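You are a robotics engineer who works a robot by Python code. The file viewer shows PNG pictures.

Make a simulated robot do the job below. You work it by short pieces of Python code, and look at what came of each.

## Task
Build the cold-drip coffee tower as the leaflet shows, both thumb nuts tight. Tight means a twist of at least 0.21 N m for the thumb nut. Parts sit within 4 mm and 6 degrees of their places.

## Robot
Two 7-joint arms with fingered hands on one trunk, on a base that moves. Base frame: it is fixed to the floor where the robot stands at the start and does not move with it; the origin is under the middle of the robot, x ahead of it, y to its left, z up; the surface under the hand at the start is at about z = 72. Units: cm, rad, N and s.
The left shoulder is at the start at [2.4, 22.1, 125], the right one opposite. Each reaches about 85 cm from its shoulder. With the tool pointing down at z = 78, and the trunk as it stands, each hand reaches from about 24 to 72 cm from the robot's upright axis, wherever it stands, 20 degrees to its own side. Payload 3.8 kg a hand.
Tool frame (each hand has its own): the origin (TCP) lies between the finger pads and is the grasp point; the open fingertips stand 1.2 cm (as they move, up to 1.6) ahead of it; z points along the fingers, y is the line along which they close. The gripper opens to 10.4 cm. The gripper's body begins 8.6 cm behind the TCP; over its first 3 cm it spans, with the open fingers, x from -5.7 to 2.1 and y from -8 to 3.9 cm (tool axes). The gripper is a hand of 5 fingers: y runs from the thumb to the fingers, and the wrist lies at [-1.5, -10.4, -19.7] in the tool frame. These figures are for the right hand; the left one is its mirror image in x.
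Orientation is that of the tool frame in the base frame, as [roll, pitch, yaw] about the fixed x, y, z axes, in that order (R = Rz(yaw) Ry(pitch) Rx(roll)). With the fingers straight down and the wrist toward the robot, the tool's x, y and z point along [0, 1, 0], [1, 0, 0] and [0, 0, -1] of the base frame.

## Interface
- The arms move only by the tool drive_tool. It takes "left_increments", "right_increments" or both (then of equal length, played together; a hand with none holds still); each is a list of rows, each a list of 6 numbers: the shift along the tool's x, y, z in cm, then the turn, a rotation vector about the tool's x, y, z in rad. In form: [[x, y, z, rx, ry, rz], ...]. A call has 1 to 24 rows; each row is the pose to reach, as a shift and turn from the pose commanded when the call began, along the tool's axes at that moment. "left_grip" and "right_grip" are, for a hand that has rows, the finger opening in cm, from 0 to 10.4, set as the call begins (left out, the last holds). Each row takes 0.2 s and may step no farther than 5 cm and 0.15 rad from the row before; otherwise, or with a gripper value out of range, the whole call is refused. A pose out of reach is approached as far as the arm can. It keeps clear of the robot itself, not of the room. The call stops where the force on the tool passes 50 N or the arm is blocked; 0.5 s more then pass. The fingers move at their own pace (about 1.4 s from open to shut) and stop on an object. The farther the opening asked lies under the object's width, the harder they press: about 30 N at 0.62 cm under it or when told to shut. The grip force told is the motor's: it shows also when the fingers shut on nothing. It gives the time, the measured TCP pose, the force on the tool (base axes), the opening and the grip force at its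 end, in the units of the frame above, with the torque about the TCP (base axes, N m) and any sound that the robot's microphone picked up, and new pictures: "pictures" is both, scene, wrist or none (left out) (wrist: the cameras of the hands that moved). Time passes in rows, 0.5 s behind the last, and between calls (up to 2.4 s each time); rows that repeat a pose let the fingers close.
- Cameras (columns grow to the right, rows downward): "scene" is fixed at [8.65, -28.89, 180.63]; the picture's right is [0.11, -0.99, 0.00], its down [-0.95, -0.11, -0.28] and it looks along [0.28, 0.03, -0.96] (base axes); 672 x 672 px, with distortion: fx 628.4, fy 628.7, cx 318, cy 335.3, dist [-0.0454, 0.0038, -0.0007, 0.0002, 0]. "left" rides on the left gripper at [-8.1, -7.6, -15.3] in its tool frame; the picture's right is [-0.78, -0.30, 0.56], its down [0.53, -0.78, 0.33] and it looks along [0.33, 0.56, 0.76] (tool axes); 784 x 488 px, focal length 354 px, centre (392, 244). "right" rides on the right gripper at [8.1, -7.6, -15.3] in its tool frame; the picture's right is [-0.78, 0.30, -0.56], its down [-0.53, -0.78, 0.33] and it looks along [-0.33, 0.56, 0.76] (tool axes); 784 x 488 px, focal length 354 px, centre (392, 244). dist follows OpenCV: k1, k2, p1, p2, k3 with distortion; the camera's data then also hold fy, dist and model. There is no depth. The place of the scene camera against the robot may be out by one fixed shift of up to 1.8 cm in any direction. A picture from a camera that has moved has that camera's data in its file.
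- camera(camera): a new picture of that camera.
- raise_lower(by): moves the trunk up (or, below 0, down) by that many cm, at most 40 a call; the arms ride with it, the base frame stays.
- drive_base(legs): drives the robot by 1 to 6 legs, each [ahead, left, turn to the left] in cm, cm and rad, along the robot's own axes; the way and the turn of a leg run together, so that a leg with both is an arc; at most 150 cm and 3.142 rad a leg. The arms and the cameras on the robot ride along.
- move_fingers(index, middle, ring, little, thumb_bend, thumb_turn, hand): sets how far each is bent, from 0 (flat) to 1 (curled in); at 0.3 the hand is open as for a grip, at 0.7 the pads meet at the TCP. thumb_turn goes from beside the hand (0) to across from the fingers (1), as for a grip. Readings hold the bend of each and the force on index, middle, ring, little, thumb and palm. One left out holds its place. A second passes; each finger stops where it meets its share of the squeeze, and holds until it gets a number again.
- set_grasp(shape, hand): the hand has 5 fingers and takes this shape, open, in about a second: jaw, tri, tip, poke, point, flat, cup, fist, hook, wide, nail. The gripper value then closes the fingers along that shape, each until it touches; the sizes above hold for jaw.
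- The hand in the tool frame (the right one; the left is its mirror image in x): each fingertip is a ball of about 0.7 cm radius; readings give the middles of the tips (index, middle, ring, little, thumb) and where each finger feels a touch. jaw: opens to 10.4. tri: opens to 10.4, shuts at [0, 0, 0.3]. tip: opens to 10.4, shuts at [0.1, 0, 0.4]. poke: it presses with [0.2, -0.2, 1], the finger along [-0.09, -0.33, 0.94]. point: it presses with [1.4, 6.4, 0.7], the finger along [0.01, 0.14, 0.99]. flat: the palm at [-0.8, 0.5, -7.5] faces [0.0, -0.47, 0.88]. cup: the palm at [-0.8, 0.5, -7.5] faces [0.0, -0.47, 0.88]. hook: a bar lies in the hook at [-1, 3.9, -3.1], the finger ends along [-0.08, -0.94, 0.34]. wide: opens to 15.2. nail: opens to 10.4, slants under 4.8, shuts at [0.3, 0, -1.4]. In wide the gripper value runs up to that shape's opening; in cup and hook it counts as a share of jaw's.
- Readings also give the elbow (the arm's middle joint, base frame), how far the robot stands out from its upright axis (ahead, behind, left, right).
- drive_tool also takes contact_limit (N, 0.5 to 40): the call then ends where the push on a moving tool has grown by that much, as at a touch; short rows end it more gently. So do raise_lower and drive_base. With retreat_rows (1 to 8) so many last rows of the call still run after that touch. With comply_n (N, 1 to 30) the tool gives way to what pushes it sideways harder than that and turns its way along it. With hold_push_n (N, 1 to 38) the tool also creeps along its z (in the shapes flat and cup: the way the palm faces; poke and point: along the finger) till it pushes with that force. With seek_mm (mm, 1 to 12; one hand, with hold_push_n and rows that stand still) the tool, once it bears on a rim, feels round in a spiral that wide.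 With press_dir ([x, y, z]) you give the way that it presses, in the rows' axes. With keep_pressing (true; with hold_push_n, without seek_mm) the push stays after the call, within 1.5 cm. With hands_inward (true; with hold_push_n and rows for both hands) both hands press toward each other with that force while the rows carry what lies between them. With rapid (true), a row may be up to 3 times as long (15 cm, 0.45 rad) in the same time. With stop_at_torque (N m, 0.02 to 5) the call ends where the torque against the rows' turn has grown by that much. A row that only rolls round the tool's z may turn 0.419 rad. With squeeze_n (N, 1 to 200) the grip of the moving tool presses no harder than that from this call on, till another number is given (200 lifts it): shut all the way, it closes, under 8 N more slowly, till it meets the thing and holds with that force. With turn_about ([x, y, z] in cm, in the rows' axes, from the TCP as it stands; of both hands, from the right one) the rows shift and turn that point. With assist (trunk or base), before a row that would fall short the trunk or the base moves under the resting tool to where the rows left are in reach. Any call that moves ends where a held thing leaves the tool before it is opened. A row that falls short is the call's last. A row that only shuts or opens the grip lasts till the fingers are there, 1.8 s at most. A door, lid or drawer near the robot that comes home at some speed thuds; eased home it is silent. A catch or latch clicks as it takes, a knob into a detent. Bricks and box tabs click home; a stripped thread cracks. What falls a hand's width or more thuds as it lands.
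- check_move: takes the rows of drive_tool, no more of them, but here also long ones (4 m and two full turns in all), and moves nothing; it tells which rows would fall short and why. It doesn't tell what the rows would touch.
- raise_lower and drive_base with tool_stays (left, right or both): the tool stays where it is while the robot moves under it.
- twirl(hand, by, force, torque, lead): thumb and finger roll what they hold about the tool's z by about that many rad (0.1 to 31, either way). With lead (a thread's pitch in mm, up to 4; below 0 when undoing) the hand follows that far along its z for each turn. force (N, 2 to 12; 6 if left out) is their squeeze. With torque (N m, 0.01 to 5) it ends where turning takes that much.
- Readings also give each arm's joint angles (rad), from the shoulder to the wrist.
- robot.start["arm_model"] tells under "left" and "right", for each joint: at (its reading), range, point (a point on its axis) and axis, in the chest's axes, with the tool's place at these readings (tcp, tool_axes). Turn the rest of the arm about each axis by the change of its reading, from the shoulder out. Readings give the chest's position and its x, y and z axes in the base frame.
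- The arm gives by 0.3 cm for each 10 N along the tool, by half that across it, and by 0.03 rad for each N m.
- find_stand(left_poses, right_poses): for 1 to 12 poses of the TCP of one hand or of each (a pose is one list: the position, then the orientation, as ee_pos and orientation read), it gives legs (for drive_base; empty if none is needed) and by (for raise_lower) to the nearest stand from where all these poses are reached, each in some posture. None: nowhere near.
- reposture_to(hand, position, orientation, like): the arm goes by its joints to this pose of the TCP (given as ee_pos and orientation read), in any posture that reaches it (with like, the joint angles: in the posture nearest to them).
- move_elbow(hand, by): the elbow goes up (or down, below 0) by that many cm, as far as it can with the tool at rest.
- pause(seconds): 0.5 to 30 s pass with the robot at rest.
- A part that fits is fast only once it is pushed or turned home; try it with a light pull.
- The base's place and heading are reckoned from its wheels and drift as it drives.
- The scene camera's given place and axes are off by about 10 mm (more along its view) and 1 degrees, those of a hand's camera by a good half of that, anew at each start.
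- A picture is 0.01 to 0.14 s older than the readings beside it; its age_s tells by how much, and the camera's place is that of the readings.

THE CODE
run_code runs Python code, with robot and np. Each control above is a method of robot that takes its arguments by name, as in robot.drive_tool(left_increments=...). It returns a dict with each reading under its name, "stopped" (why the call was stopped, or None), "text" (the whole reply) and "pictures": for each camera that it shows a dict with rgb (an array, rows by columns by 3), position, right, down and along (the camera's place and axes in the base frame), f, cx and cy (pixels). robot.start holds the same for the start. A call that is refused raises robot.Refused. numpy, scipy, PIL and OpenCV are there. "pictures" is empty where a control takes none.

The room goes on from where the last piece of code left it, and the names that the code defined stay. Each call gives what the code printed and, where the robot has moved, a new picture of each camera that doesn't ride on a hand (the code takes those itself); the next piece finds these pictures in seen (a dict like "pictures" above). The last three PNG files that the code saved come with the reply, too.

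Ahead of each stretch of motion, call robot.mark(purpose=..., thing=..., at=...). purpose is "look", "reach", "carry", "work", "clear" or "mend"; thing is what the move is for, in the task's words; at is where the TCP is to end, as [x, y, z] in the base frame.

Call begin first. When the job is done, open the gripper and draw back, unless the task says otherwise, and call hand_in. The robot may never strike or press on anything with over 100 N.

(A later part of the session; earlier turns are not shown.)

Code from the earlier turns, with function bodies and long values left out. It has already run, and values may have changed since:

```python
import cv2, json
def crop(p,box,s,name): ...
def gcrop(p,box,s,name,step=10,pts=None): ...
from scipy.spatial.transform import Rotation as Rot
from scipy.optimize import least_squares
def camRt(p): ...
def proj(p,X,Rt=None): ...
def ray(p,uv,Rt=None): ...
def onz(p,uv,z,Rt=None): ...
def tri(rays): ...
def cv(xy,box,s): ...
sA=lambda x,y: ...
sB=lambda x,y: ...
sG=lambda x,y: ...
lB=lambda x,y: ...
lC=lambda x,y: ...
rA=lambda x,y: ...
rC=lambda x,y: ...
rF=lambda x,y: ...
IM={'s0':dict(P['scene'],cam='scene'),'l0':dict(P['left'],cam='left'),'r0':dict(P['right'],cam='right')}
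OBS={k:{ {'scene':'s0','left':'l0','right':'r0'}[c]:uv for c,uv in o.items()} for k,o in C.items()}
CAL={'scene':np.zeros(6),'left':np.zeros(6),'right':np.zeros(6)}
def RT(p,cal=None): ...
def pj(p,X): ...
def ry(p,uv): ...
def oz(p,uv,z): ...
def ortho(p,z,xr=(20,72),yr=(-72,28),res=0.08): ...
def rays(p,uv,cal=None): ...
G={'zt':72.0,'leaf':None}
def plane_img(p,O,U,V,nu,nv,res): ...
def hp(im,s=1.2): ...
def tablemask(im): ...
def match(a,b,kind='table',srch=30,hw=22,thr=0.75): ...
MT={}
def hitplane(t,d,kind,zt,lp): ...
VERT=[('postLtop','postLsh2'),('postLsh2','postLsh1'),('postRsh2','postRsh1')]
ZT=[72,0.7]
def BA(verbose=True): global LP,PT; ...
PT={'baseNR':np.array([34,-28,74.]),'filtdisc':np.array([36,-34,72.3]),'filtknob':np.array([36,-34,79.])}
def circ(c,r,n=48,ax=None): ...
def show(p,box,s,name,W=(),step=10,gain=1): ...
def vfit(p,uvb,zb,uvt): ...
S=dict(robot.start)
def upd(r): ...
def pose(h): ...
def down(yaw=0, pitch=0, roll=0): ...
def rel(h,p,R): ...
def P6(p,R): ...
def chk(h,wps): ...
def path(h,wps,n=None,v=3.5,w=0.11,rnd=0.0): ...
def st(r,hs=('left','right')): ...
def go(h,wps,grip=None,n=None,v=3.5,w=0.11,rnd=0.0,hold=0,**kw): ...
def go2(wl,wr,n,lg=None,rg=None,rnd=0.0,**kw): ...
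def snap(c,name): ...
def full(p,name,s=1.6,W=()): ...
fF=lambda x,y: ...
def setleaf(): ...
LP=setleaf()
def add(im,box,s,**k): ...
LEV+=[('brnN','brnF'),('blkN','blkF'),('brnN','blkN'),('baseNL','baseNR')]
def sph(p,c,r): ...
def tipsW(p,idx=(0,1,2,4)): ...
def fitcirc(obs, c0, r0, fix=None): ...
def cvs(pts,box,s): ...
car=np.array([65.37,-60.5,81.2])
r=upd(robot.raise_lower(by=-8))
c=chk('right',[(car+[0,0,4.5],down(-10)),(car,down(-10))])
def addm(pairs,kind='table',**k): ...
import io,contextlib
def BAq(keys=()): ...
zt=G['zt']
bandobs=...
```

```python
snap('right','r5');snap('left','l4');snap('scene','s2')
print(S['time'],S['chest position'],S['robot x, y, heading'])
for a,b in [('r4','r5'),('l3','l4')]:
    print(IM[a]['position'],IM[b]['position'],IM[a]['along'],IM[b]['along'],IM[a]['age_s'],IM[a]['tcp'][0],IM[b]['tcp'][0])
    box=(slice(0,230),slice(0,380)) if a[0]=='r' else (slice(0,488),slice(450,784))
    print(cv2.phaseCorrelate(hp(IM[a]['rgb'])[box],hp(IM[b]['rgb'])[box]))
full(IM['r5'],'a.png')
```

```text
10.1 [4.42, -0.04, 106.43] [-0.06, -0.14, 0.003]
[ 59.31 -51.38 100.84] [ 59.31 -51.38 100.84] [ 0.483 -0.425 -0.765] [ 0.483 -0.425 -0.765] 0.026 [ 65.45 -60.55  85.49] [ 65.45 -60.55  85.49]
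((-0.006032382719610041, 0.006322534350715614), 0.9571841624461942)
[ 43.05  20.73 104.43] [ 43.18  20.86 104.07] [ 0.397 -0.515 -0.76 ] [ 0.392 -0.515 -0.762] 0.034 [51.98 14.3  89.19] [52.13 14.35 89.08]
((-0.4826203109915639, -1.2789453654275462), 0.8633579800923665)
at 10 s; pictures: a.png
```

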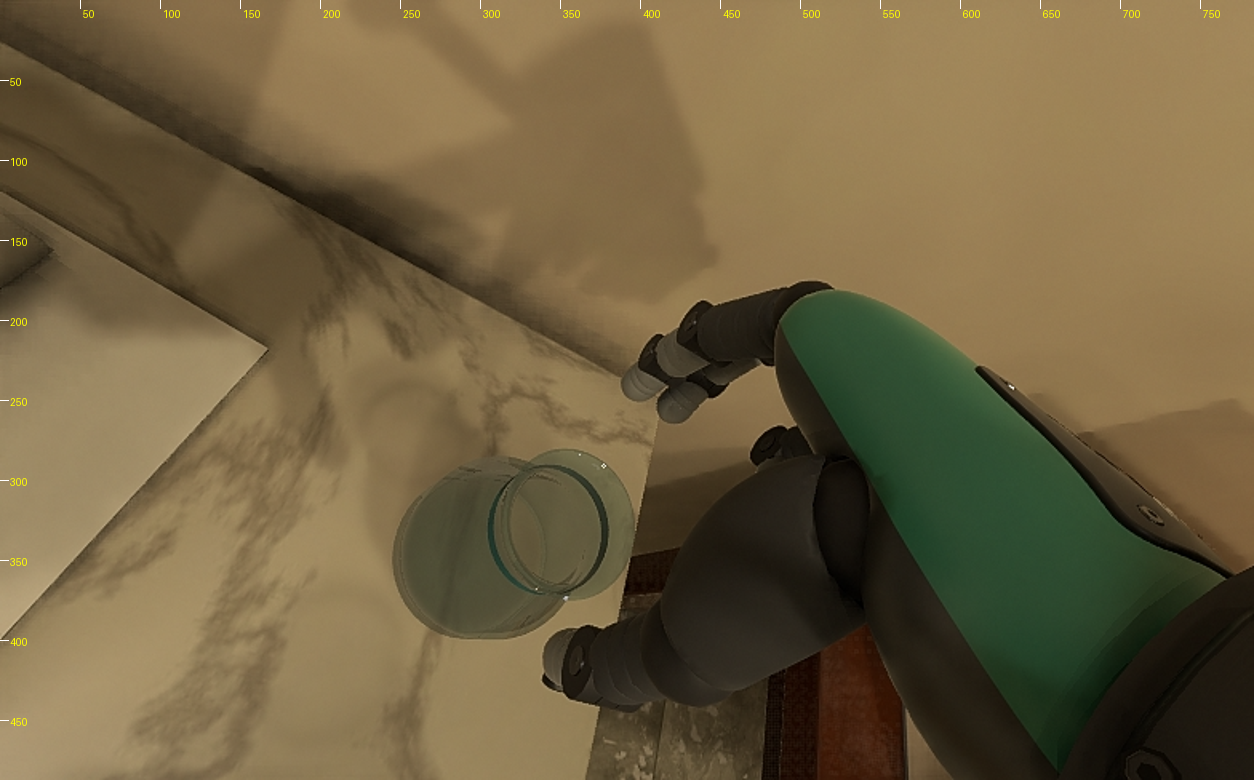

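```python
for k,p in IM.items():
    if 'tcp' in p:
        t,R=p['tcp'];Rc,tc=camRt(p);print(k,R.inv().apply(tc-t),(R.inv()*Rot.from_matrix(Rc)).as_rotvec())
IM['l0']['tcp']=(np.array(robot.start['left_ee_pos']),Rot.from_euler('xyz',robot.start['left_orientation']))
IM['r0']['tcp']=(np.array(robot.start['right_ee_pos']),Rot.from_euler('xyz',robot.start['right_orientation']))
def RT(p,cal=None,d=None):
    c=(cal or CAL)[p['cam']]; R,t=camRt(p)
    R,t=R@Rot.from_rotvec(c[3:]).as_matrix(), t+R@c[:3]
    d=p.get('d') if d is None else d
    if d is not None:
        Q=Rot.from_rotvec(d[3:]).as_matrix();o=p['tcp'][0]; R,t=Q@R,Q@(t-o)+o+d[:3]
    return R,t
def rays(p,uv,rt=None):
    R,t=rt if rt is not None else RT(p); uv=np.atleast_2d(np.array(uv,float))
    x=np.stack([(uv[:,0]-p['cx'])/p['f'],(uv[:,1]-p['cy'])/p.get('fy',p['f'])],1)
    if 'dist' in p: x=cv2.undistortPoints(x[:,None,:],np.eye(3),np.array(p['dist'],float))[:,0]
    d=np.c_[x,np.ones(len(x))]@R.T
    return t,d/np.linalg.norm(d,axis=1)[:,None]
SD=[0.08,0.003]; TIPOBS=[]
def BA(keys=(),mt=False):
    global LP,PT
    names=[k for k in OBS if len(OBS[k])>1]
    used=sorted({i for k in MT if len(MT[k]) for i in k[:2]}|{i for k in names for i in OBS[k]})
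    hi=[i for i in used if IM[i]['cam']!='scene']
    X0=[PT[k] if k in PT else tri([ry(IM[i],uv) for i,uv in OBS[k].items()])[0] for k in names]
    x0=np.r_[CAL['scene'],CAL['left'],CAL['right'],G['zt'],LP,np.ravel([IM[i].get('d',np.zeros(6)) for i in hi]),np.ravel(X0)];o=22+6*len(hi)
    def f(x,parts=False):
        cal={'scene':x[:6],'left':x[6:12],'right':x[12:18]};zt=x[18];lp=x[19:22];D=dict(zip(hi,x[22:o].reshape(-1,6)));X=dict(zip(names,x[o:].reshape(-1,3)))
        rt={i:RT(IM[i],cal,D.get(i)) for i in used}
        r={}
        r['prior']=np.r_[x[:3]/1.4,x[3:6]/0.015,x[6:9]/0.45,x[9:12]/0.009,x[12:15]/0.45,x[15:18]/0.009,(zt-ZT[0])/ZT[1],(lp-[60,.19,.55])/5]
        r['pose']=(x[22:o].reshape(-1,6)/np.repeat(SD,3)).ravel()
        for (a,b,kind),m in MT.items():
            if len(m)==0: continue
            m=m[::max(1,len(m)//40)]
            t,d=rays(IM[a],m[:,:2],rt[a]);W=hitplane(t,d,kind,zt,lp)
            r[a,b,kind]=(proj(IM[b],W,rt[b])-m[:,2:]).ravel()/0.5
        for k in names: r[k]=np.concatenate([proj(IM[i],X[k],rt[i])[0]-uv for i,uv in OBS[k].items()])/0.6
        r['vert']=np.concatenate([(X[a]-X[b])[:2]/0.05 for a,b in VERT]); r['lev']=np.array([(X[a]-X[b])[2]/0.05 for a,b in LEV])
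        e=[np.zeros(1)]
        for i,k,uv in TIPOBS:
            p=IM[i];t,R=p['tcp'];e.append((proj(p,t+R.apply(p['tips'][k]),RT(p,cal,np.zeros(6)))[0]-uv)/1.8)
        r['tips']=np.concatenate(e)
        return r if parts else np.concatenate(list(r.values()))
    s=least_squares(f,x0,loss='soft_l1',f_scale=1.5,x_scale='jac',max_nfev=25,ftol=1e-5);x=s.x
    CAL.update(scene=x[:6],left=x[6:12],right=x[12:18]);G['zt']=x[18];LP=x[19:22];PT.update(zip(names,x[o:].reshape(-1,3)))
    for i,d in zip(hi,x[22:o].reshape(-1,6)): IM[i]['d']=d; print(i,d[:3].round(2),(d[3:]*1000).round(1))
    sd=np.sqrt(np.diag(np.linalg.pinv(s.jac.T@s.jac)));r=f(x,True)
    print(CAL,G['zt']);print('sd',sd[:19]);print('tips',r['tips'].round(1))
    print('bad:',[(k,round(float(np.median(np.abs(v))),2)) for k,v in r.items() if np.median(np.abs(v))>0.8])
    for k in keys: print(k,PT[k],sd[o+3*names.index(k):o+3+3*names.index(k)])
for k in [('r1','r3','leaf'),('r2','r3','leaf'),('s1','r3','leaf')]: del MT[k]
TIPOBS=[('r1',0,cv((792,207),(240,200),5)),('r1',1,cv((907,269),(240,200),5)),('r4',0,cv((536,222),(280,190),4.5)),('r4',1,cv((638,288),(280,190),4.5)),
('l1',0,cv((451,232),(300,190),5)),('l1',1,cv((347,310),(300,190),5)),('l1',2,cv((220,364),(300,190),5))]
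for i in ['l2','l3']: TIPOBS+=[(i,k,uv) for j,k,uv in TIPOBS if j=='l1']
for i in ['r2','r3']: TIPOBS+=[(i,k,uv) for j,k,uv in TIPOBS if j=='r1']
CAL.update(scene=np.array([-0.74,0.397,-1.232,-0.001,-0.009,0.007]),left=np.array([-0.606,0.417,-0.019,-0.005,0.003,-0.001]),right=np.array([0.182,-0.075,0.432,0,-0.005,0.005]));G['zt']=71.8;LP=np.array([60.67,.203,.588])
for k in PT: PT[k]=PT[k]-[0,0,1.5]
import time;t0=time.time()
BA(('postLtop','postRsh2','postLsh2','brnN','brnF','baseFL'));print(time.time()-t0)
print(fitcirc(bandobs,[65,-60,80.5],2.4))
```

```text
l1 [ -8.163  -7.577 -15.159] [-0.675 -0.671 -2.508]
r1 [  8.032  -7.4   -15.441] [-0.669  0.671  2.506]
l2 [ -8.246  -7.605 -15.099] [-0.674 -0.674 -2.505]
r2 [  7.927  -7.595 -15.502] [-0.675  0.671  2.505]
l3 [ -8.07   -7.402 -15.279] [-0.673 -0.676 -2.508]
r3 [  7.992  -7.644 -15.423] [-0.674  0.672  2.509]
r4 [  7.963  -7.727 -15.307] [-0.673  0.669  2.508]
r5 [  7.963  -7.727 -15.307] [-0.673  0.669  2.508]
l4 [ -8.151  -7.489 -14.988] [-0.672 -0.676 -2.508]
l0 [ 0.03  0.01 -0.02] [-0.6 -1.8  0.4]
l1 [-0.07 -0.06 -0.01] [-0.6 -0.7 -1. ]
l2 [ 0.01 -0.01  0.04] [1.5 0.9 0.8]
l3 [ 0.02  0.18 -0.01] [ 1.5 -0.  -0.5]
r0 [ 0.   -0.04 -0.01] [-1.3 -1.3 -1.3]
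r1 [-0.13 -0.07 -0.12] [-0.1 -0.4 -0.5]
r2 [ 0.    0.03 -0.11] [3.1 0.3 0.9]
r3 [ 0.04 -0.01  0.07] [-0.6  0.3 -0.3]
r4 [0.04 0.03 0.36] [0.5 1.3 0.2]
{'scene': array([-0.903,  0.421, -0.991, -0.001, -0.009,  0.009]), 'left': array([-0.638,  0.554, -0.027, -0.004,  0.004,  0.002]), 'right': array([ 0.009, -0.23 ,  0.328, -0.002, -0.007,  0.007])} 71.89567109341534
sd [0.117 0.099 0.139 0.001 0.001 0.001 0.057 0.054 0.108 0.002 0.002 0.002 0.059 0.059 0.123 0.002 0.002 0.002 0.11 ]
tips [ 0.  -0.1  2.   0.5  1.6  0.1 -0.5  0.9 -2.1 -0.7 -0.6  0.  -0.8 -0.  -0.9 -1.7  0.  -0.9 -0.1 -1.  -0.2  1.   1.2  1.7  1.   1.5  0.9 -1.5  0.1
 -0.9 -0.3 -0.3 -0.3  0.2 -0.7]
bad: [(('r2', 'r4', 'table'), 0.99), (('r3', 'r4', 'table'), 0.97), (('s0', 'r4', 'table'), 2.48), ('postLsh1', 0.99)]
postLtop [ 40.965  -8.199 102.711] [0.066 0.063 0.106]
postRsh2 [ 40.072 -23.684 100.306] [0.088 0.071 0.109]
postLsh2 [ 40.956  -8.217 100.314] [0.065 0.063 0.105]
brnN [44.562 14.276 74.742] [0.085 0.083 0.14 ]
brnF [60.012 15.946 74.744] [0.108 0.09  0.146]
baseFL [48.987 -5.566 73.893] [0.078 0.069 0.131]
19.81520414352417
(array([ 65.244, -60.328,  80.51 ,   2.432]), 0.465594997842341)
at 10 s; pictures: none, as the robot has not moved
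```

```python
def grip(h,g,n=1,**kw):
    r=upd(robot.drive_tool(**{h+'_increments':[[0.]*6]*n,h+'_grip':g},**kw)); st(r,[h]); print('  tips',r[h+'_fingertips'],{k:v for k,v in r.items() if 'touch' in k}); return r
car=np.array([65.28,-60.38,81.25])
go('right',[(car,down(-10))],grip=7.0,n=5)
r=grip('right',0,n=2,squeeze_n=14)
print(r['text'])
snap('right','r6');show(IM['r6'],(280,190,560,460),4.5,'a.png',[circ([*car[:2],80.5],2.44)],step=20)
```

```text
t 11.7 stopped: None {}
  right [ 65.33 -60.44  81.37] tilt/yaw [  0.1   0.3 -10.2] F [1.0, 0.6, 1.2] M [-0.02, 0.0, 0.01] open 6.99 gf 0.0 ff [0.0, 0.0, 0.1, 0.0, 0.0, 0.1]
t 13.7 stopped: None {}
  right [ 65.31 -60.42  81.25] tilt/yaw [  0.1   0.3 -10.2] F [0.5, -0.1, -0.2] M [-0.06, -0.01, -0.01] open 3.95 gf 9.9 ff [6.2, 6.3, 0.0, 0.1, 12.2, 0.0]
  tips [[0.87, 2.68, 0.38], [-0.94, 2.36, 0.43], [-2.43, -0.73, -5.96], [-3.57, -0.78, -6.64], [0.04, -2.98, 0.29]] {'right_touch': [[0.86, 2.16, 0.38], [-0.86, 2.02, 0.39], None, None, [0.08, -2.47, 0.19]]}
time: 13.7
left_ee_pos: [52.14, 14.34, 89.05]
left_orientation: [-3.137, -0.002, 0.106]
left_wrist_force: [-0.2, -0.2, -0.7]
left_mean force: [-0.11, -0.12, 0.1]
left_moment: [-0.01, 0.02, -0.06]
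left_opening: 6.68
left_gripper_force: 0.0
left_shape: jaw
left_bend: [0.44, 0.44, 0.44, 0.44, 0.44, 0.99]
left_finger forces: [0.0, 0.0, 0.1, 0.0, 0.0, 0.1]
left_fingertips: [[-0.51, 4.13, 0.36], [1.05, 4.03, 0.37], [2.78, 4.22, 0.01], [4.19, 4.28, -1.34], [0.0, -4.22, 0.25]]
left_joint angles: [1.072, 0.585, -0.412, 1.747, 1.429, -1.759, -0.688]
left_elbow: [28.42, 37.25, 89.92]
right_ee_pos: [65.31, -60.42, 81.25]
right_orientation: [-3.137, -0.001, 1.392]
right_wrist_force: [0.5, -0.1, -0.2]
right_mean force: [-0.11, -0.02, 0.08]
right_moment: [-0.06, -0.01, -0.01]
right_opening: 3.95
right_gripper_force: 9.9
right_shape: tri
right_bend: [0.56, 0.57, 0.98, 0.99, 0.54, 1.0]
right_finger forces: [6.2, 6.3, 0.0, 0.1, 12.2, 0.0]
right_fingertips: [[0.87, 2.68, 0.38], [-0.94, 2.36, 0.43], [-2.43, -0.73, -5.96], [-3.57, -0.78, -6.64], [0.04, -2.98, 0.29]]
right_touch: [[0.86, 2.16, 0.38], [-0.86, 2.02, 0.39], -, -, [0.08, -2.47, 0.19]]
right_joint angles: [1.253, 0.796, -0.138, 0.702, 0.754, -1.18, -0.361]
right_elbow: [27.16, -42.78, 96.55]
right joints allow a turn about the tool's z of: [1.396, -0.175]
trunk travel left (down, up): [-14.3, 31.4]
robot x, y, heading: [-0.06, -0.14, 0.003]
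stands out: [71.3, 31.6, 44.9, 67.1]
chest position: [4.43, -0.04, 106.42]
chest axes: [[0.9673, 0.0, -0.2538], [0.0, 1.0, 0.0001], [0.2538, -0.0001, 0.9673]]
at 14 s; pictures: scene, a.png
```

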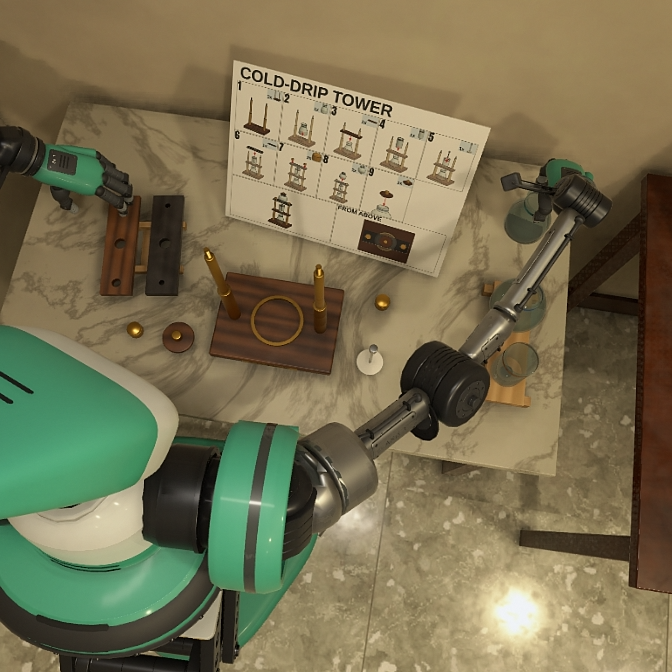

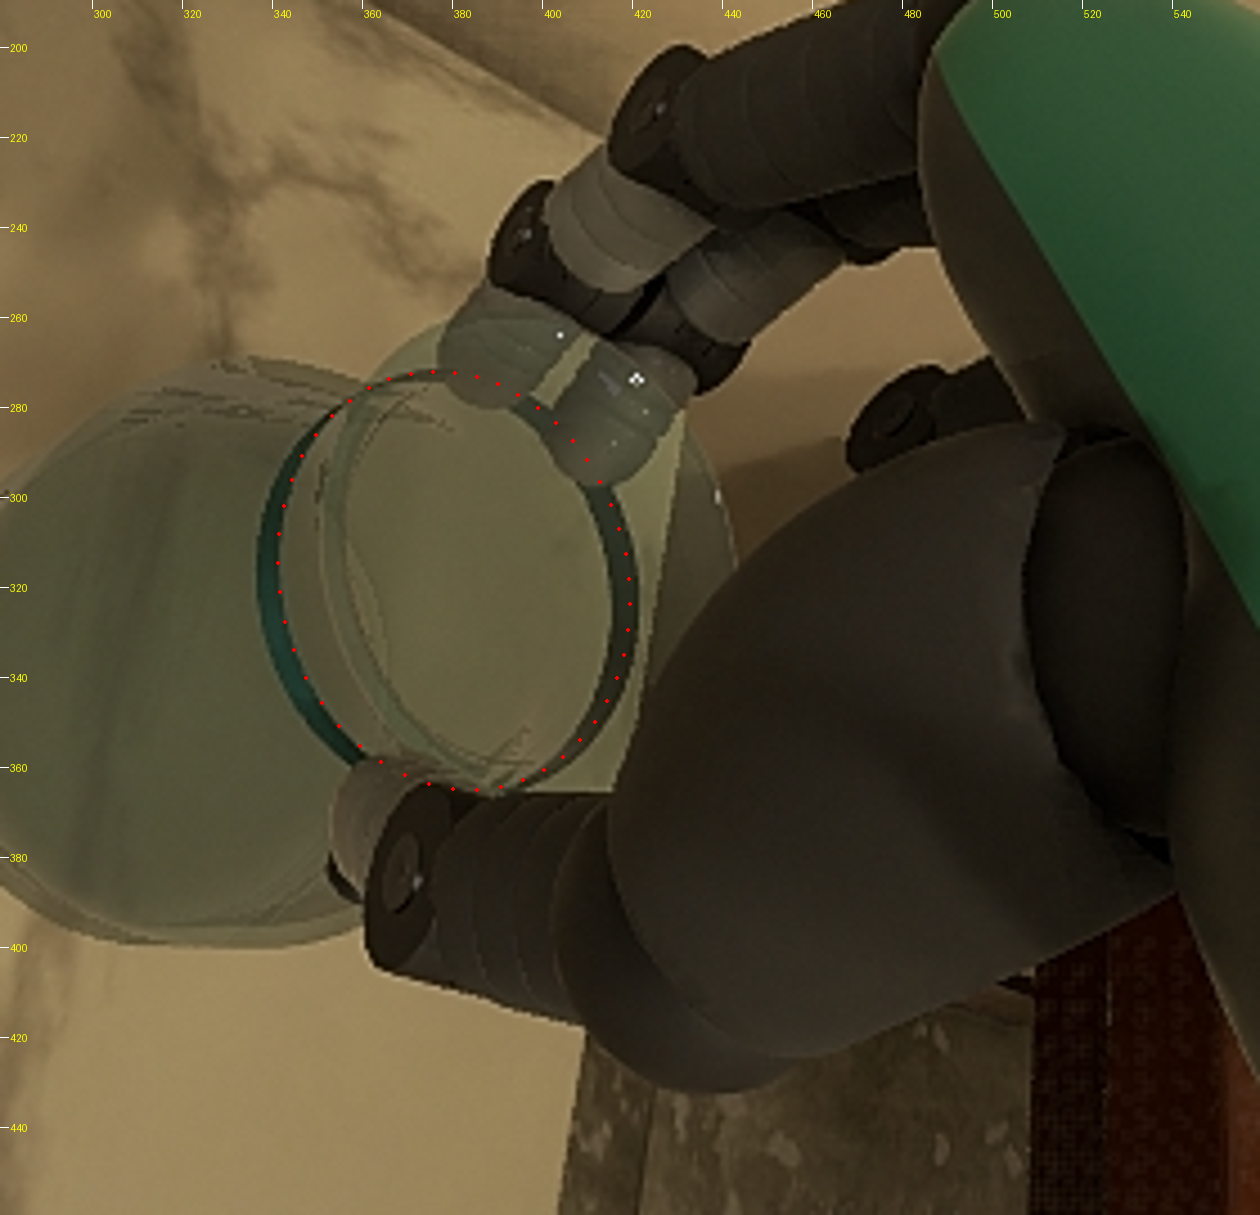

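```python
TY=-3.3; ctr=np.array([40.52,-15.95])
robot.mark(purpose='carry',thing='carafe',at=[40.5,-16.0,83.3])
r=go('right',[(car+[-0.5,0.2,4],down(-10)),([57,-56,95.5],down(-8))],v=2.5,rnd=0.8)
if not r['stopped']:
    r=upd(robot.raise_lower(by=18.7,tool_stays='left')); st(r); print(r['chest position'])
    snap('right','r7');full(IM['r7'],'a.png')
    chk('right',[([45,-35,114],down(TY)),([*ctr,114],down(TY)),([*ctr,100],down(TY)),([*ctr,83],down(TY))])
```

```text
t 15.9 stopped: None {}
  right [ 56.9  -56.01  95.62] tilt/yaw [-0.2 -0.4 -8.1] F [-0.7, 0.0, -1.1] M [-0.01, -0.02, -0.01] open 3.83 gf 13.9 ff [7.3, 5.9, 0.0, 0.1, 12.9, 0.1]
t 19.4 stopped: None {}
  left [52.07 14.25 88.89] tilt/yaw [ -0.2   0.1 -83.8] F [0.4, 0.4, 0.0] M [-0.01, -0.03, 0.01] open 6.68 gf 0.0 ff [0.0, 0.0, 0.0, 0.0, 0.1, 0.0]
  right [ 56.94 -55.95 114.  ] tilt/yaw [ 0.1 -0.5 -8.1] F [-1.0, 0.1, -1.0] M [-0.01, -0.02, -0.01] open 3.73 gf 13.9 ff [7.8, 5.5, 0.1, 0.0, 12.6, 0.0]
[-1.66, -0.09, 125.86]
every row is in reach
right fingertips at the last pose, as now bent (base frame): [[42.8, -15.5, 82.7], [42.5, -17.1, 82.7], [39.7, -18.6, 89.7], [39.4, -19.7, 90.3], [37.2, -15.8, 82.9]]
at 19 s; pictures: scene, a.png
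```

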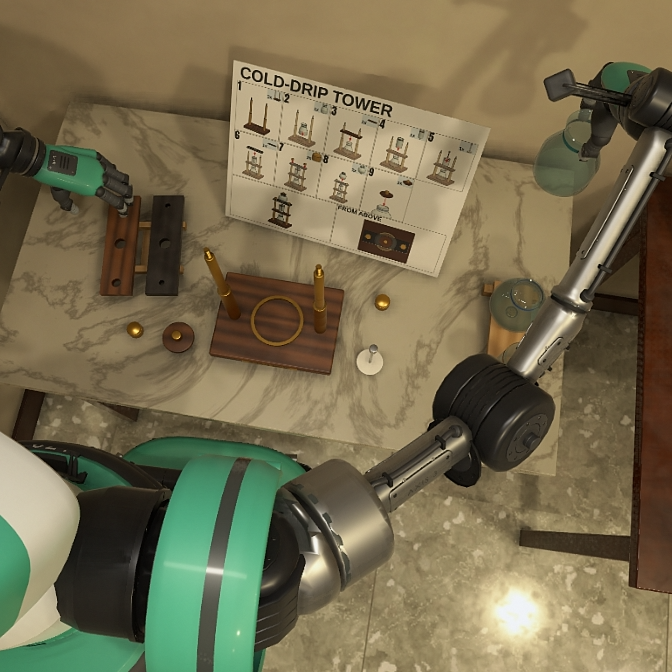

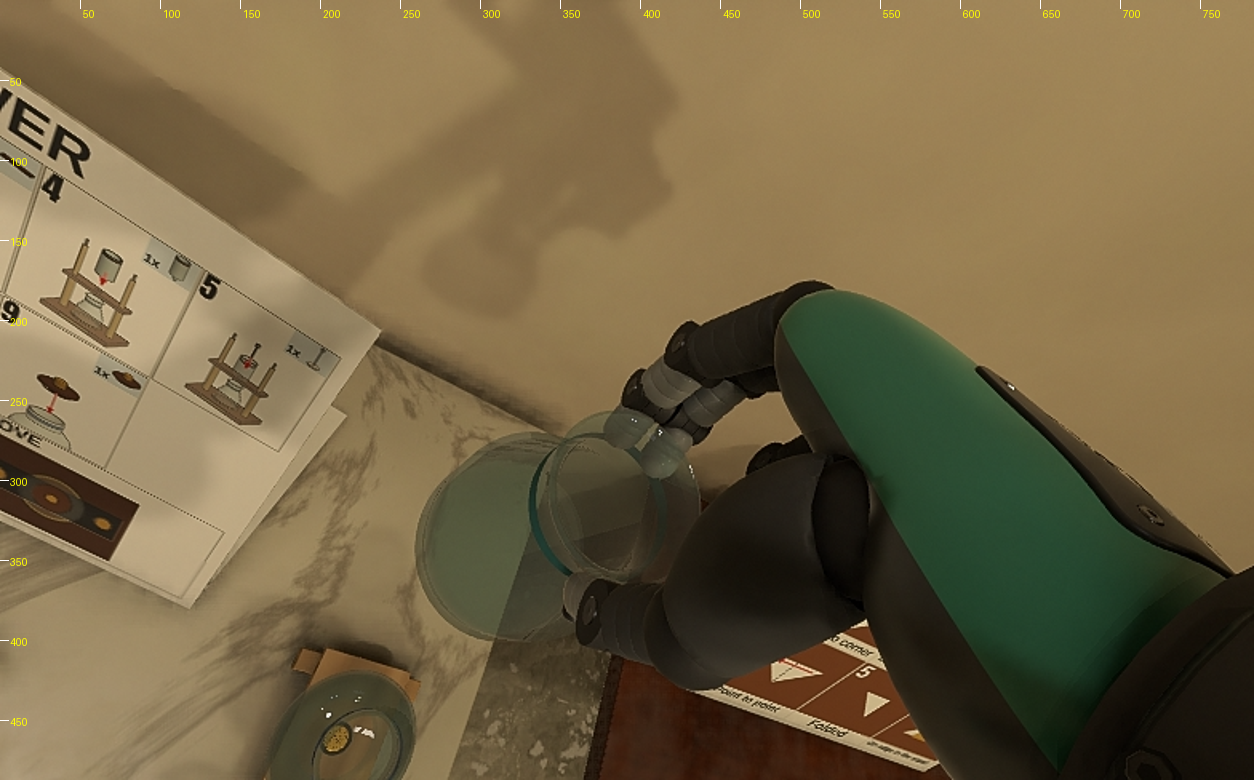

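```python
IM['s3']=dict(seen['scene'],cam='scene')
def T2W(p,X): return p['tcp'][0]+p['tcp'][1].apply(X)
def W2T(p,X): return p['tcp'][1].inv().apply(np.array(X)-p['tcp'][0])
cm=[circ([65.25,-60.33,72.1],3.9),circ([65.25,-60.33,80.5],2.44),circ([65.25,-60.33,82.3],2.65)]
cmT=[W2T(IM['r6'],w) for w in cm]
show(IM['r6'],(250,240,460,420),5.5,'a.png',cm,step=20,gain=1.4)
show(IM['r7'],(250,240,460,420),5.5,'b.png',[T2W(IM['r7'],w) for w in cmT],step=20,gain=1.4)
show(IM['s3'],(520,90,630,210),8,'c.png',[T2W(IM['r7'],w) for w in cmT],step=20,gain=1.4)
print(S['right_fingertips'],S['right_touch'])
```

```text
[[0.85, 2.57, 0.53], [-0.89, 2.33, 0.35], [-2.52, -0.41, -6.52], [-3.73, -0.57, -7.07], [0.11, -2.9, 0.3]] [[0.78, 2.1, 0.37], [-0.69, 1.92, 0.38], None, None, [0.13, -2.49, 0.27]]
at 19 s; pictures: a.png, b.png, c.png
```

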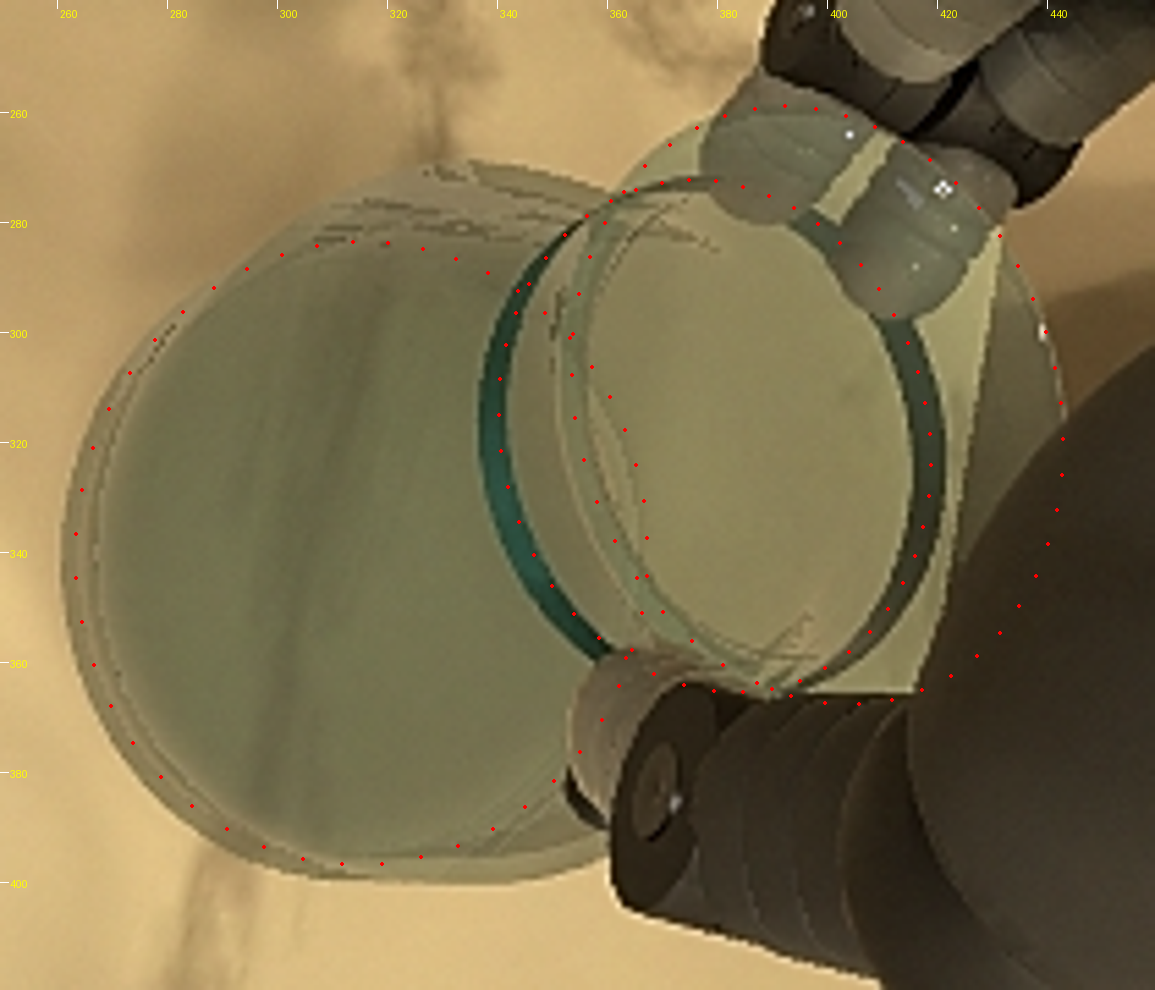

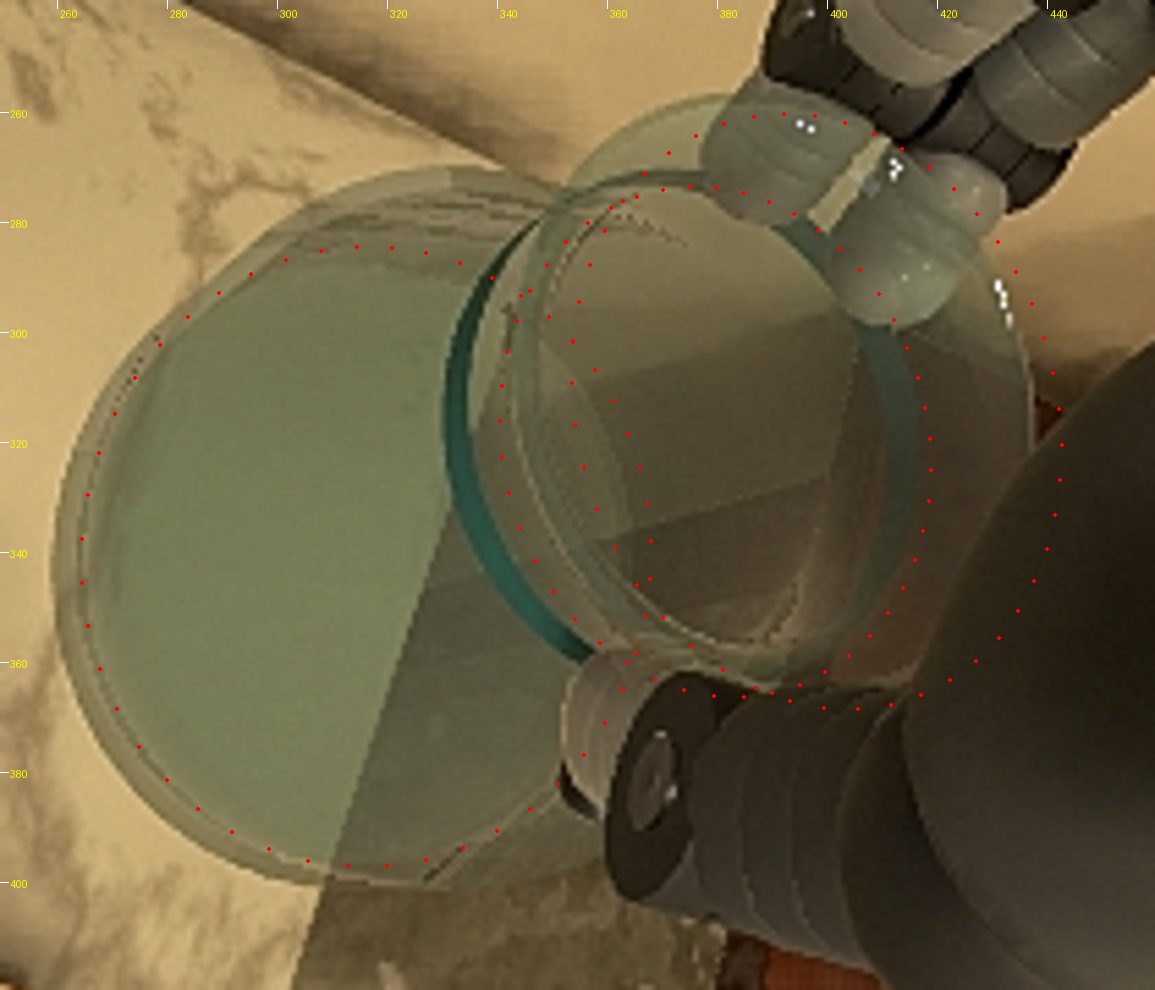

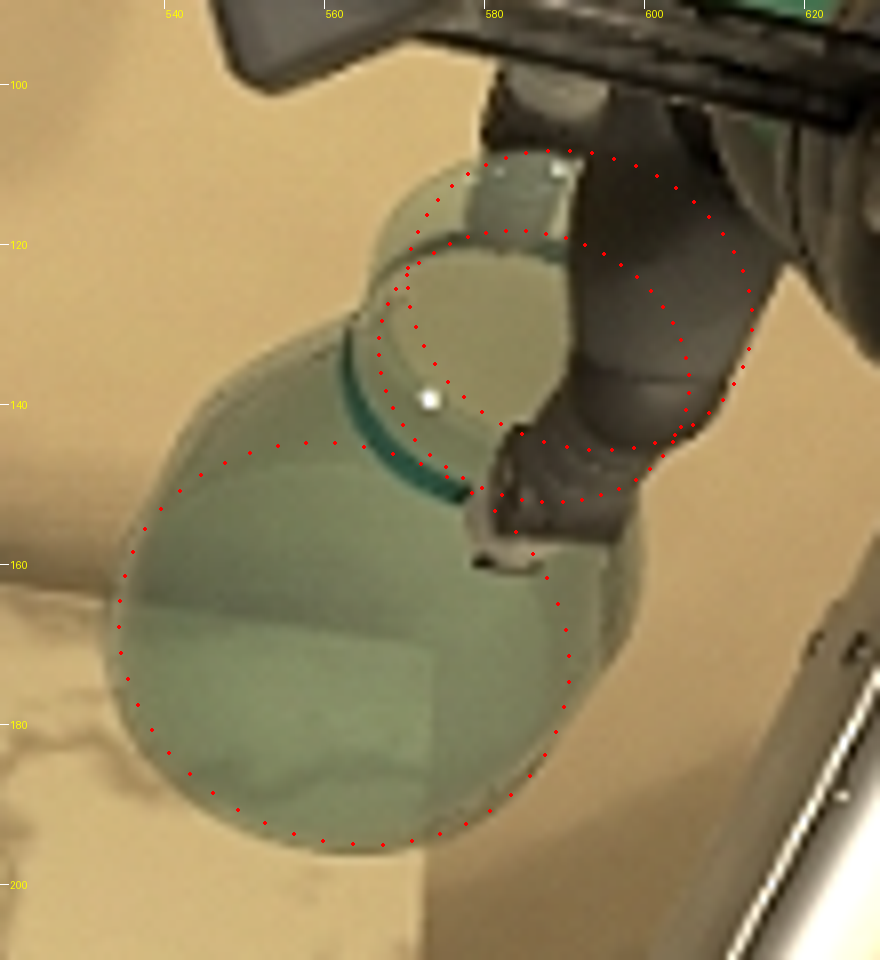

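```python
def edgefit(p,c,r,chan,sign,span=0.35,n=72,ang=None):
    # radial edge search of a level circle; returns px points
    g=cv2.GaussianBlur(chan(p['rgb'].astype(np.float32)),(0,0),0.7); out=[]
    for a in (np.linspace(0,2*np.pi,n,endpoint=False) if ang is None else ang):
        rr=r+np.linspace(-span,span,41);W=np.array(c)+np.outer(rr,[np.cos(a),np.sin(a),0]);uv=pj(p,W)
        if (uv<2).any() or (uv[:,0]>g.shape[1]-2).any() or (uv[:,1]>g.shape[0]-2).any(): continue
        v=cv2.remap(g,(uv[None,:,0]-.5).astype(np.float32),(uv[None,:,1]-.5).astype(np.float32),cv2.INTER_CUBIC)[0]
        d=np.convolve(np.gradient(v),np.ones(5)/5,'same');d=np.abs(d) if sign==0 else d*sign
        k=d.argmax()
        if 2<k<38: out.append(np.r_[uv[k],d[k]])
    out=np.array(out); return out[out[:,2]>0.5*np.median(out[:,2])][:,:2]
def fitcirc(obs,c0,r0,fix=None):
    def f(x):
        e=[]
        for i,uv in obs:
            t,d=rays(IM[i],uv);W=t+d*((x[2]-t[2])/d[:,2])[:,None]
            e+=list((np.linalg.norm(W[:,:2]-x[:2],axis=1)-x[3])/np.linalg.norm(W-t,axis=1)*IM[i]['f'])
        for k,v in (fix or {}).items(): e+=[(x[k]-v)*20]*60
        return np.array(e)
    s=least_squares(f,np.r_[c0,r0],loss='soft_l1',f_scale=0.4);return s.x,float(np.median(np.abs(s.fun[:sum(len(u) for _,u in obs)])))
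gch=lambda a:a[...,1]-0.6*a[...,2]
for r0_,sg in [(4.65,-1),(4.1,1)]:
    ob=[(i,edgefit(IM[i],[40.5,-15.95,74.1],r0_,gch,sg)) for i in ['s0','l0','r0','l1','l2']]
    print(fitcirc(ob,[40.5,-16,74.1],r0_))
    for o in ob: print('  ',o[0],fitcirc([o],[40.5,-16,74.1],r0_,{2:74.15}))
```

```text
(array([ 40.533, -15.952,  74.564,   4.701]), 0.1386247353952312)
   s0 (array([ 40.667, -15.894,  74.15 ,   4.707]), 0.15049750003426624)
   l0 (array([ 40.517, -16.004,  74.15 ,   4.755]), 0.06568731989084811)
   r0 (array([ 40.699, -15.808,  74.15 ,   4.737]), 0.09466252662088065)
   l1 (array([ 40.498, -16.248,  74.15 ,   4.708]), 0.16453461300443156)
   l2 (array([ 40.473, -16.298,  74.15 ,   4.731]), 0.15362403437330305)
(array([ 40.537, -15.962,  74.555,   4.107]), 0.12615173574876523)
   s0 (array([ 40.679, -15.91 ,  74.15 ,   4.134]), 0.1541878854428747)
   l0 (array([ 40.521, -16.01 ,  74.15 ,   4.135]), 0.06923733185265765)
   r0 (array([ 40.7  , -15.811,  74.15 ,   4.158]), 0.06668878033853189)
   l1 (array([ 40.521, -16.28 ,  74.15 ,   4.138]), 0.11814353988460201)
   l2 (array([ 40.5  , -16.333,  74.15 ,   4.131]), 0.1920848119075576)
at 19 s; pictures: none, as the robot has not moved
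```

```python
ctr=np.array([40.53,-15.96])
r=go('right',[([44,-29,115],down(TY)),([40.53,-16.1,114.5],down(TY)),([40.53,-16.1,104],down(TY))],v=3.6,rnd=0.6)
snap('right','r8')
ringW=[circ([*ctr,74.55],4.1),circ([*ctr,74.55],4.7)]
show(IM['r8'],(250,240,460,420),5.5,'a.png',[T2W(IM['r8'],w) for w in cmT],step=20,gain=1.4)
full(IM['r8'],'b.png',W=ringW)
```

```text
t 23.6 stopped: None {}
  right [ 40.34 -16.13 104.16] tilt/yaw [ 0.   0.4 -3.2] F [0.2, 0.6, -0.7] M [0.01, 0.02, 0.02] open 3.73 gf 13.7 ff [8.1, 5.4, 0.1, 0.0, 13.1, 0.0]
at 24 s; pictures: scene, a.png, b.png
```

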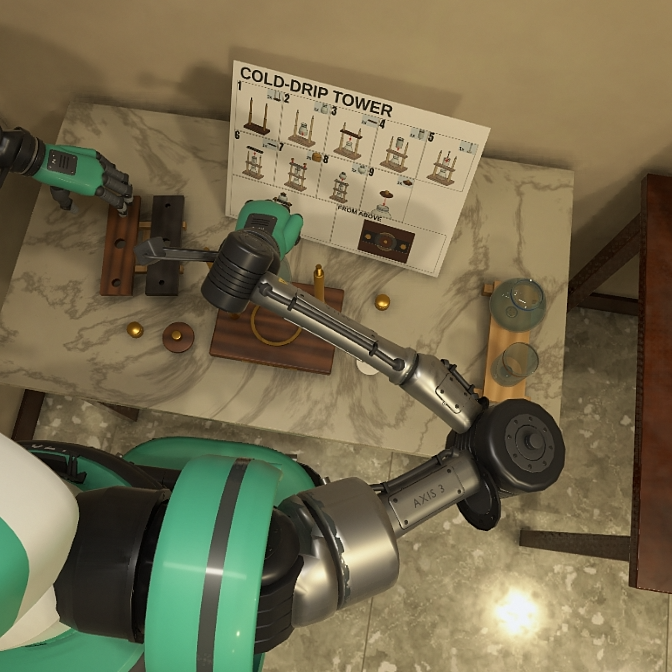

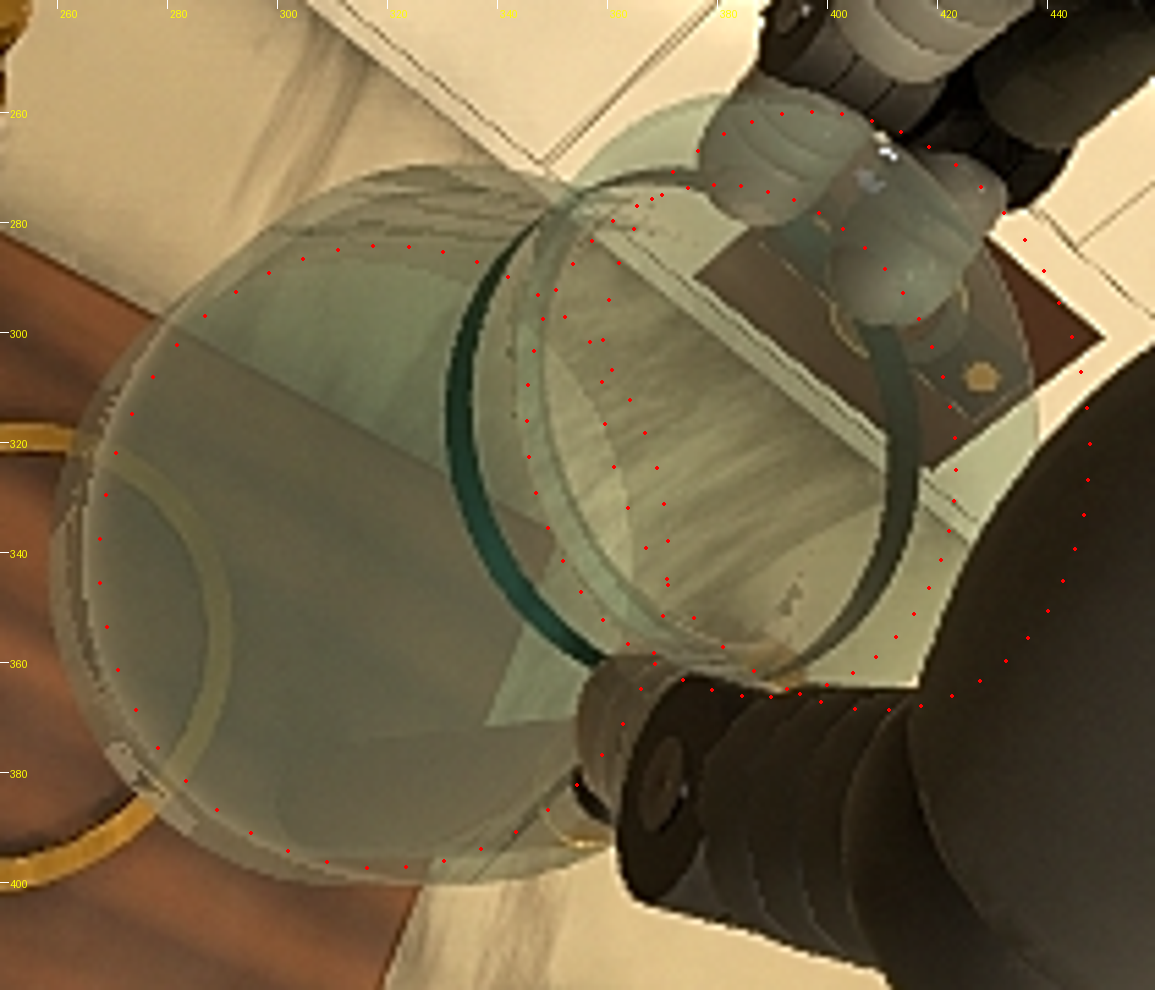

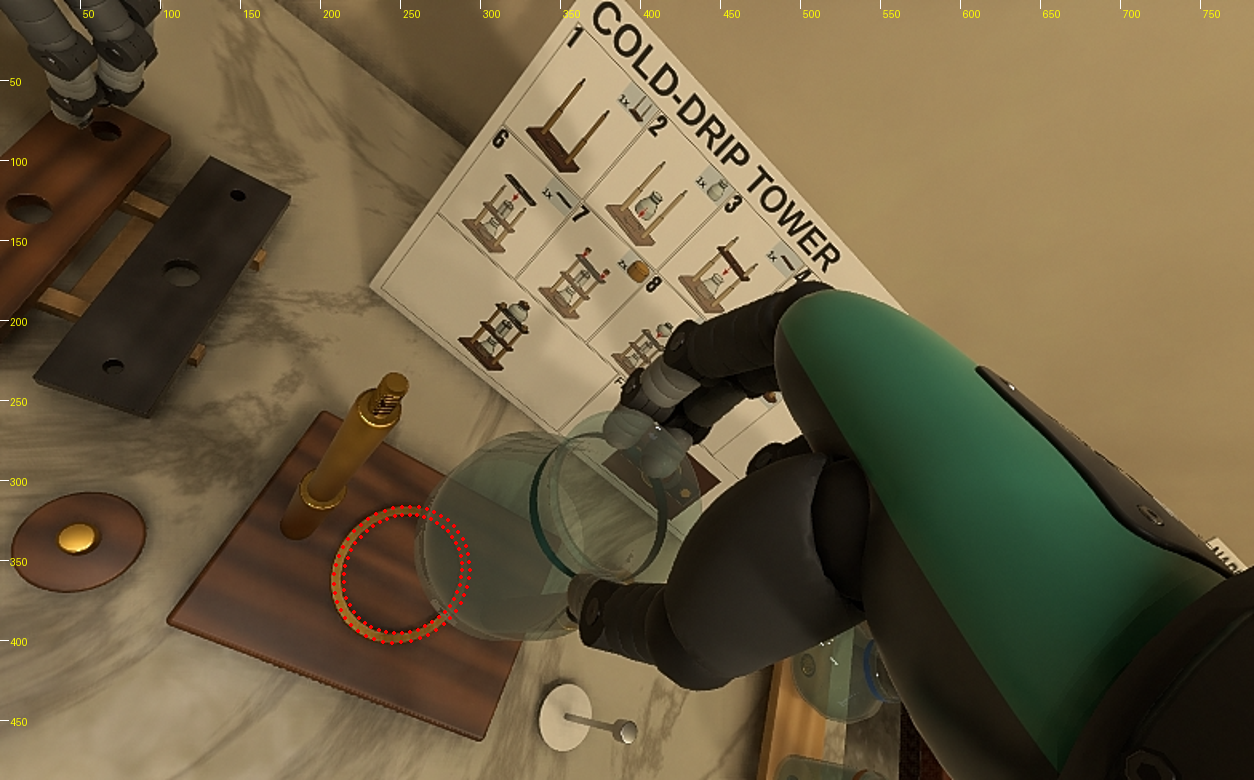

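```python
# mean camera-in-tool mount, so a second estimate of the TCP comes from the camera pose
def mount(h):
    L=[(p['tcp'][1].inv().apply(camRt(p)[1]-p['tcp'][0]),p['tcp'][1].inv()*Rot.from_matrix(camRt(p)[0])) for k,p in IM.items() if p['cam']==h]
    return np.mean([a for a,_ in L],0),Rot.concatenate([b for _,b in L]).mean(),np.std([a for a,_ in L],0)
def tcpc(p):
    a,Q,_=mount(p['cam']);R,t=camRt(p);Rt=Rot.from_matrix(R)*Q.inv();tt=t-Rt.apply(a)
    d=p.get('d')
    if d is not None:
        D=Rot.from_rotvec(d[3:]);o=p['tcp'][0];tt=D.apply(tt-o)+o+d[:3];Rt=D*Rt
    return tt,Rt
print(mount('right')[::2],mount('left')[::2])
def T2W(p,X): t,R=tcpc(p);return t+R.apply(X)
def W2T(p,X): t,R=tcpc(p);return R.inv().apply(np.array(X)-t)
for k in ['r6','r7','r8']: print(k,tcpc(IM[k])[0],IM[k]['tcp'][0])
bx=(250,240)
a=fitcirc([('r6',cvs([(61,545),(80,445),(130,362),(85,690),(150,790),(250,858),(340,878)],bx,5.5))],[65.2,-60.3,72.2],3.9,{2:72.2});print(a,W2T(IM['r6'],a[0][:3]))
zf=tcpc(IM['r8'])[0][2]-9.05
a=fitcirc([('r8',cvs([(50,560),(70,450),(120,372),(72,690),(140,795),(240,862),(330,882)],bx,5.5))],[40.5,-16,zf],3.9,{2:zf,3:a[0][3]});print(a,W2T(IM['r8'],a[0][:3]))
footT=W2T(IM['r8'],a[0][:3])
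ob=[('r8',edgefit(IM['r8'],[*ctr,74.55],4.7,gch,-1,ang=np.radians(np.arange(40,270,5))))];print(fitcirc(ob,[*ctr,74.55],4.7,{2:74.55}))
```

```text
(array([  7.999,  -7.629, -15.348]), array([0.061, 0.092, 0.108])) (array([ -8.21 ,  -7.52 , -15.127]), array([0.118, 0.071, 0.094]))
r6 [ 65.32  -60.508  81.25 ] [ 65.31 -60.42  81.25]
r7 [ 56.966 -55.966 114.106] [ 56.94 -55.95 114.  ]
r8 [ 40.333 -15.987 104.044] [ 40.34 -16.13 104.16]
(array([ 65.11 , -60.2  ,  72.2  ,   3.924]), 0.1363087528899424) [ 0.29  -0.235  9.05 ]
(array([ 39.975, -15.599,  94.994,   3.924]), 0.12023521098363593) [ 0.37  -0.32   9.052]
(array([ 40.449, -15.85 ,  74.55 ,   4.702]), 0.06875197333561765)
at 24 s; pictures: none, as the robot has not moved
```

```python
r=go('right',[([40.69,-16.25,100],down(TY)),([40.69,-16.25,84.7],down(TY))],v=1.6,contact_limit=8)
snap('right','r9')
show(IM['r9'],(230,240,460,430),5.5,'a.png',ringW,step=20,gain=1.4)
full(IM['r9'],'b.png');print(tcpc(IM['r9'])[0],S['right_elbow'])
```

```text
t 31.9 stopped: None {}
  right [ 40.72 -16.39  84.58] tilt/yaw [ 0.1 -0.  -3.3] F [0.4, 0.2, -1.6] M [-0.01, 0.03, 0.0] open 3.73 gf 14.5 ff [8.2, 6.0, 0.1, 0.1, 13.3, 0.0]
[ 40.76  -16.277  84.642] [13.0, -44.71, 110.56]
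at 32 s; pictures: scene, a.png, b.png
```

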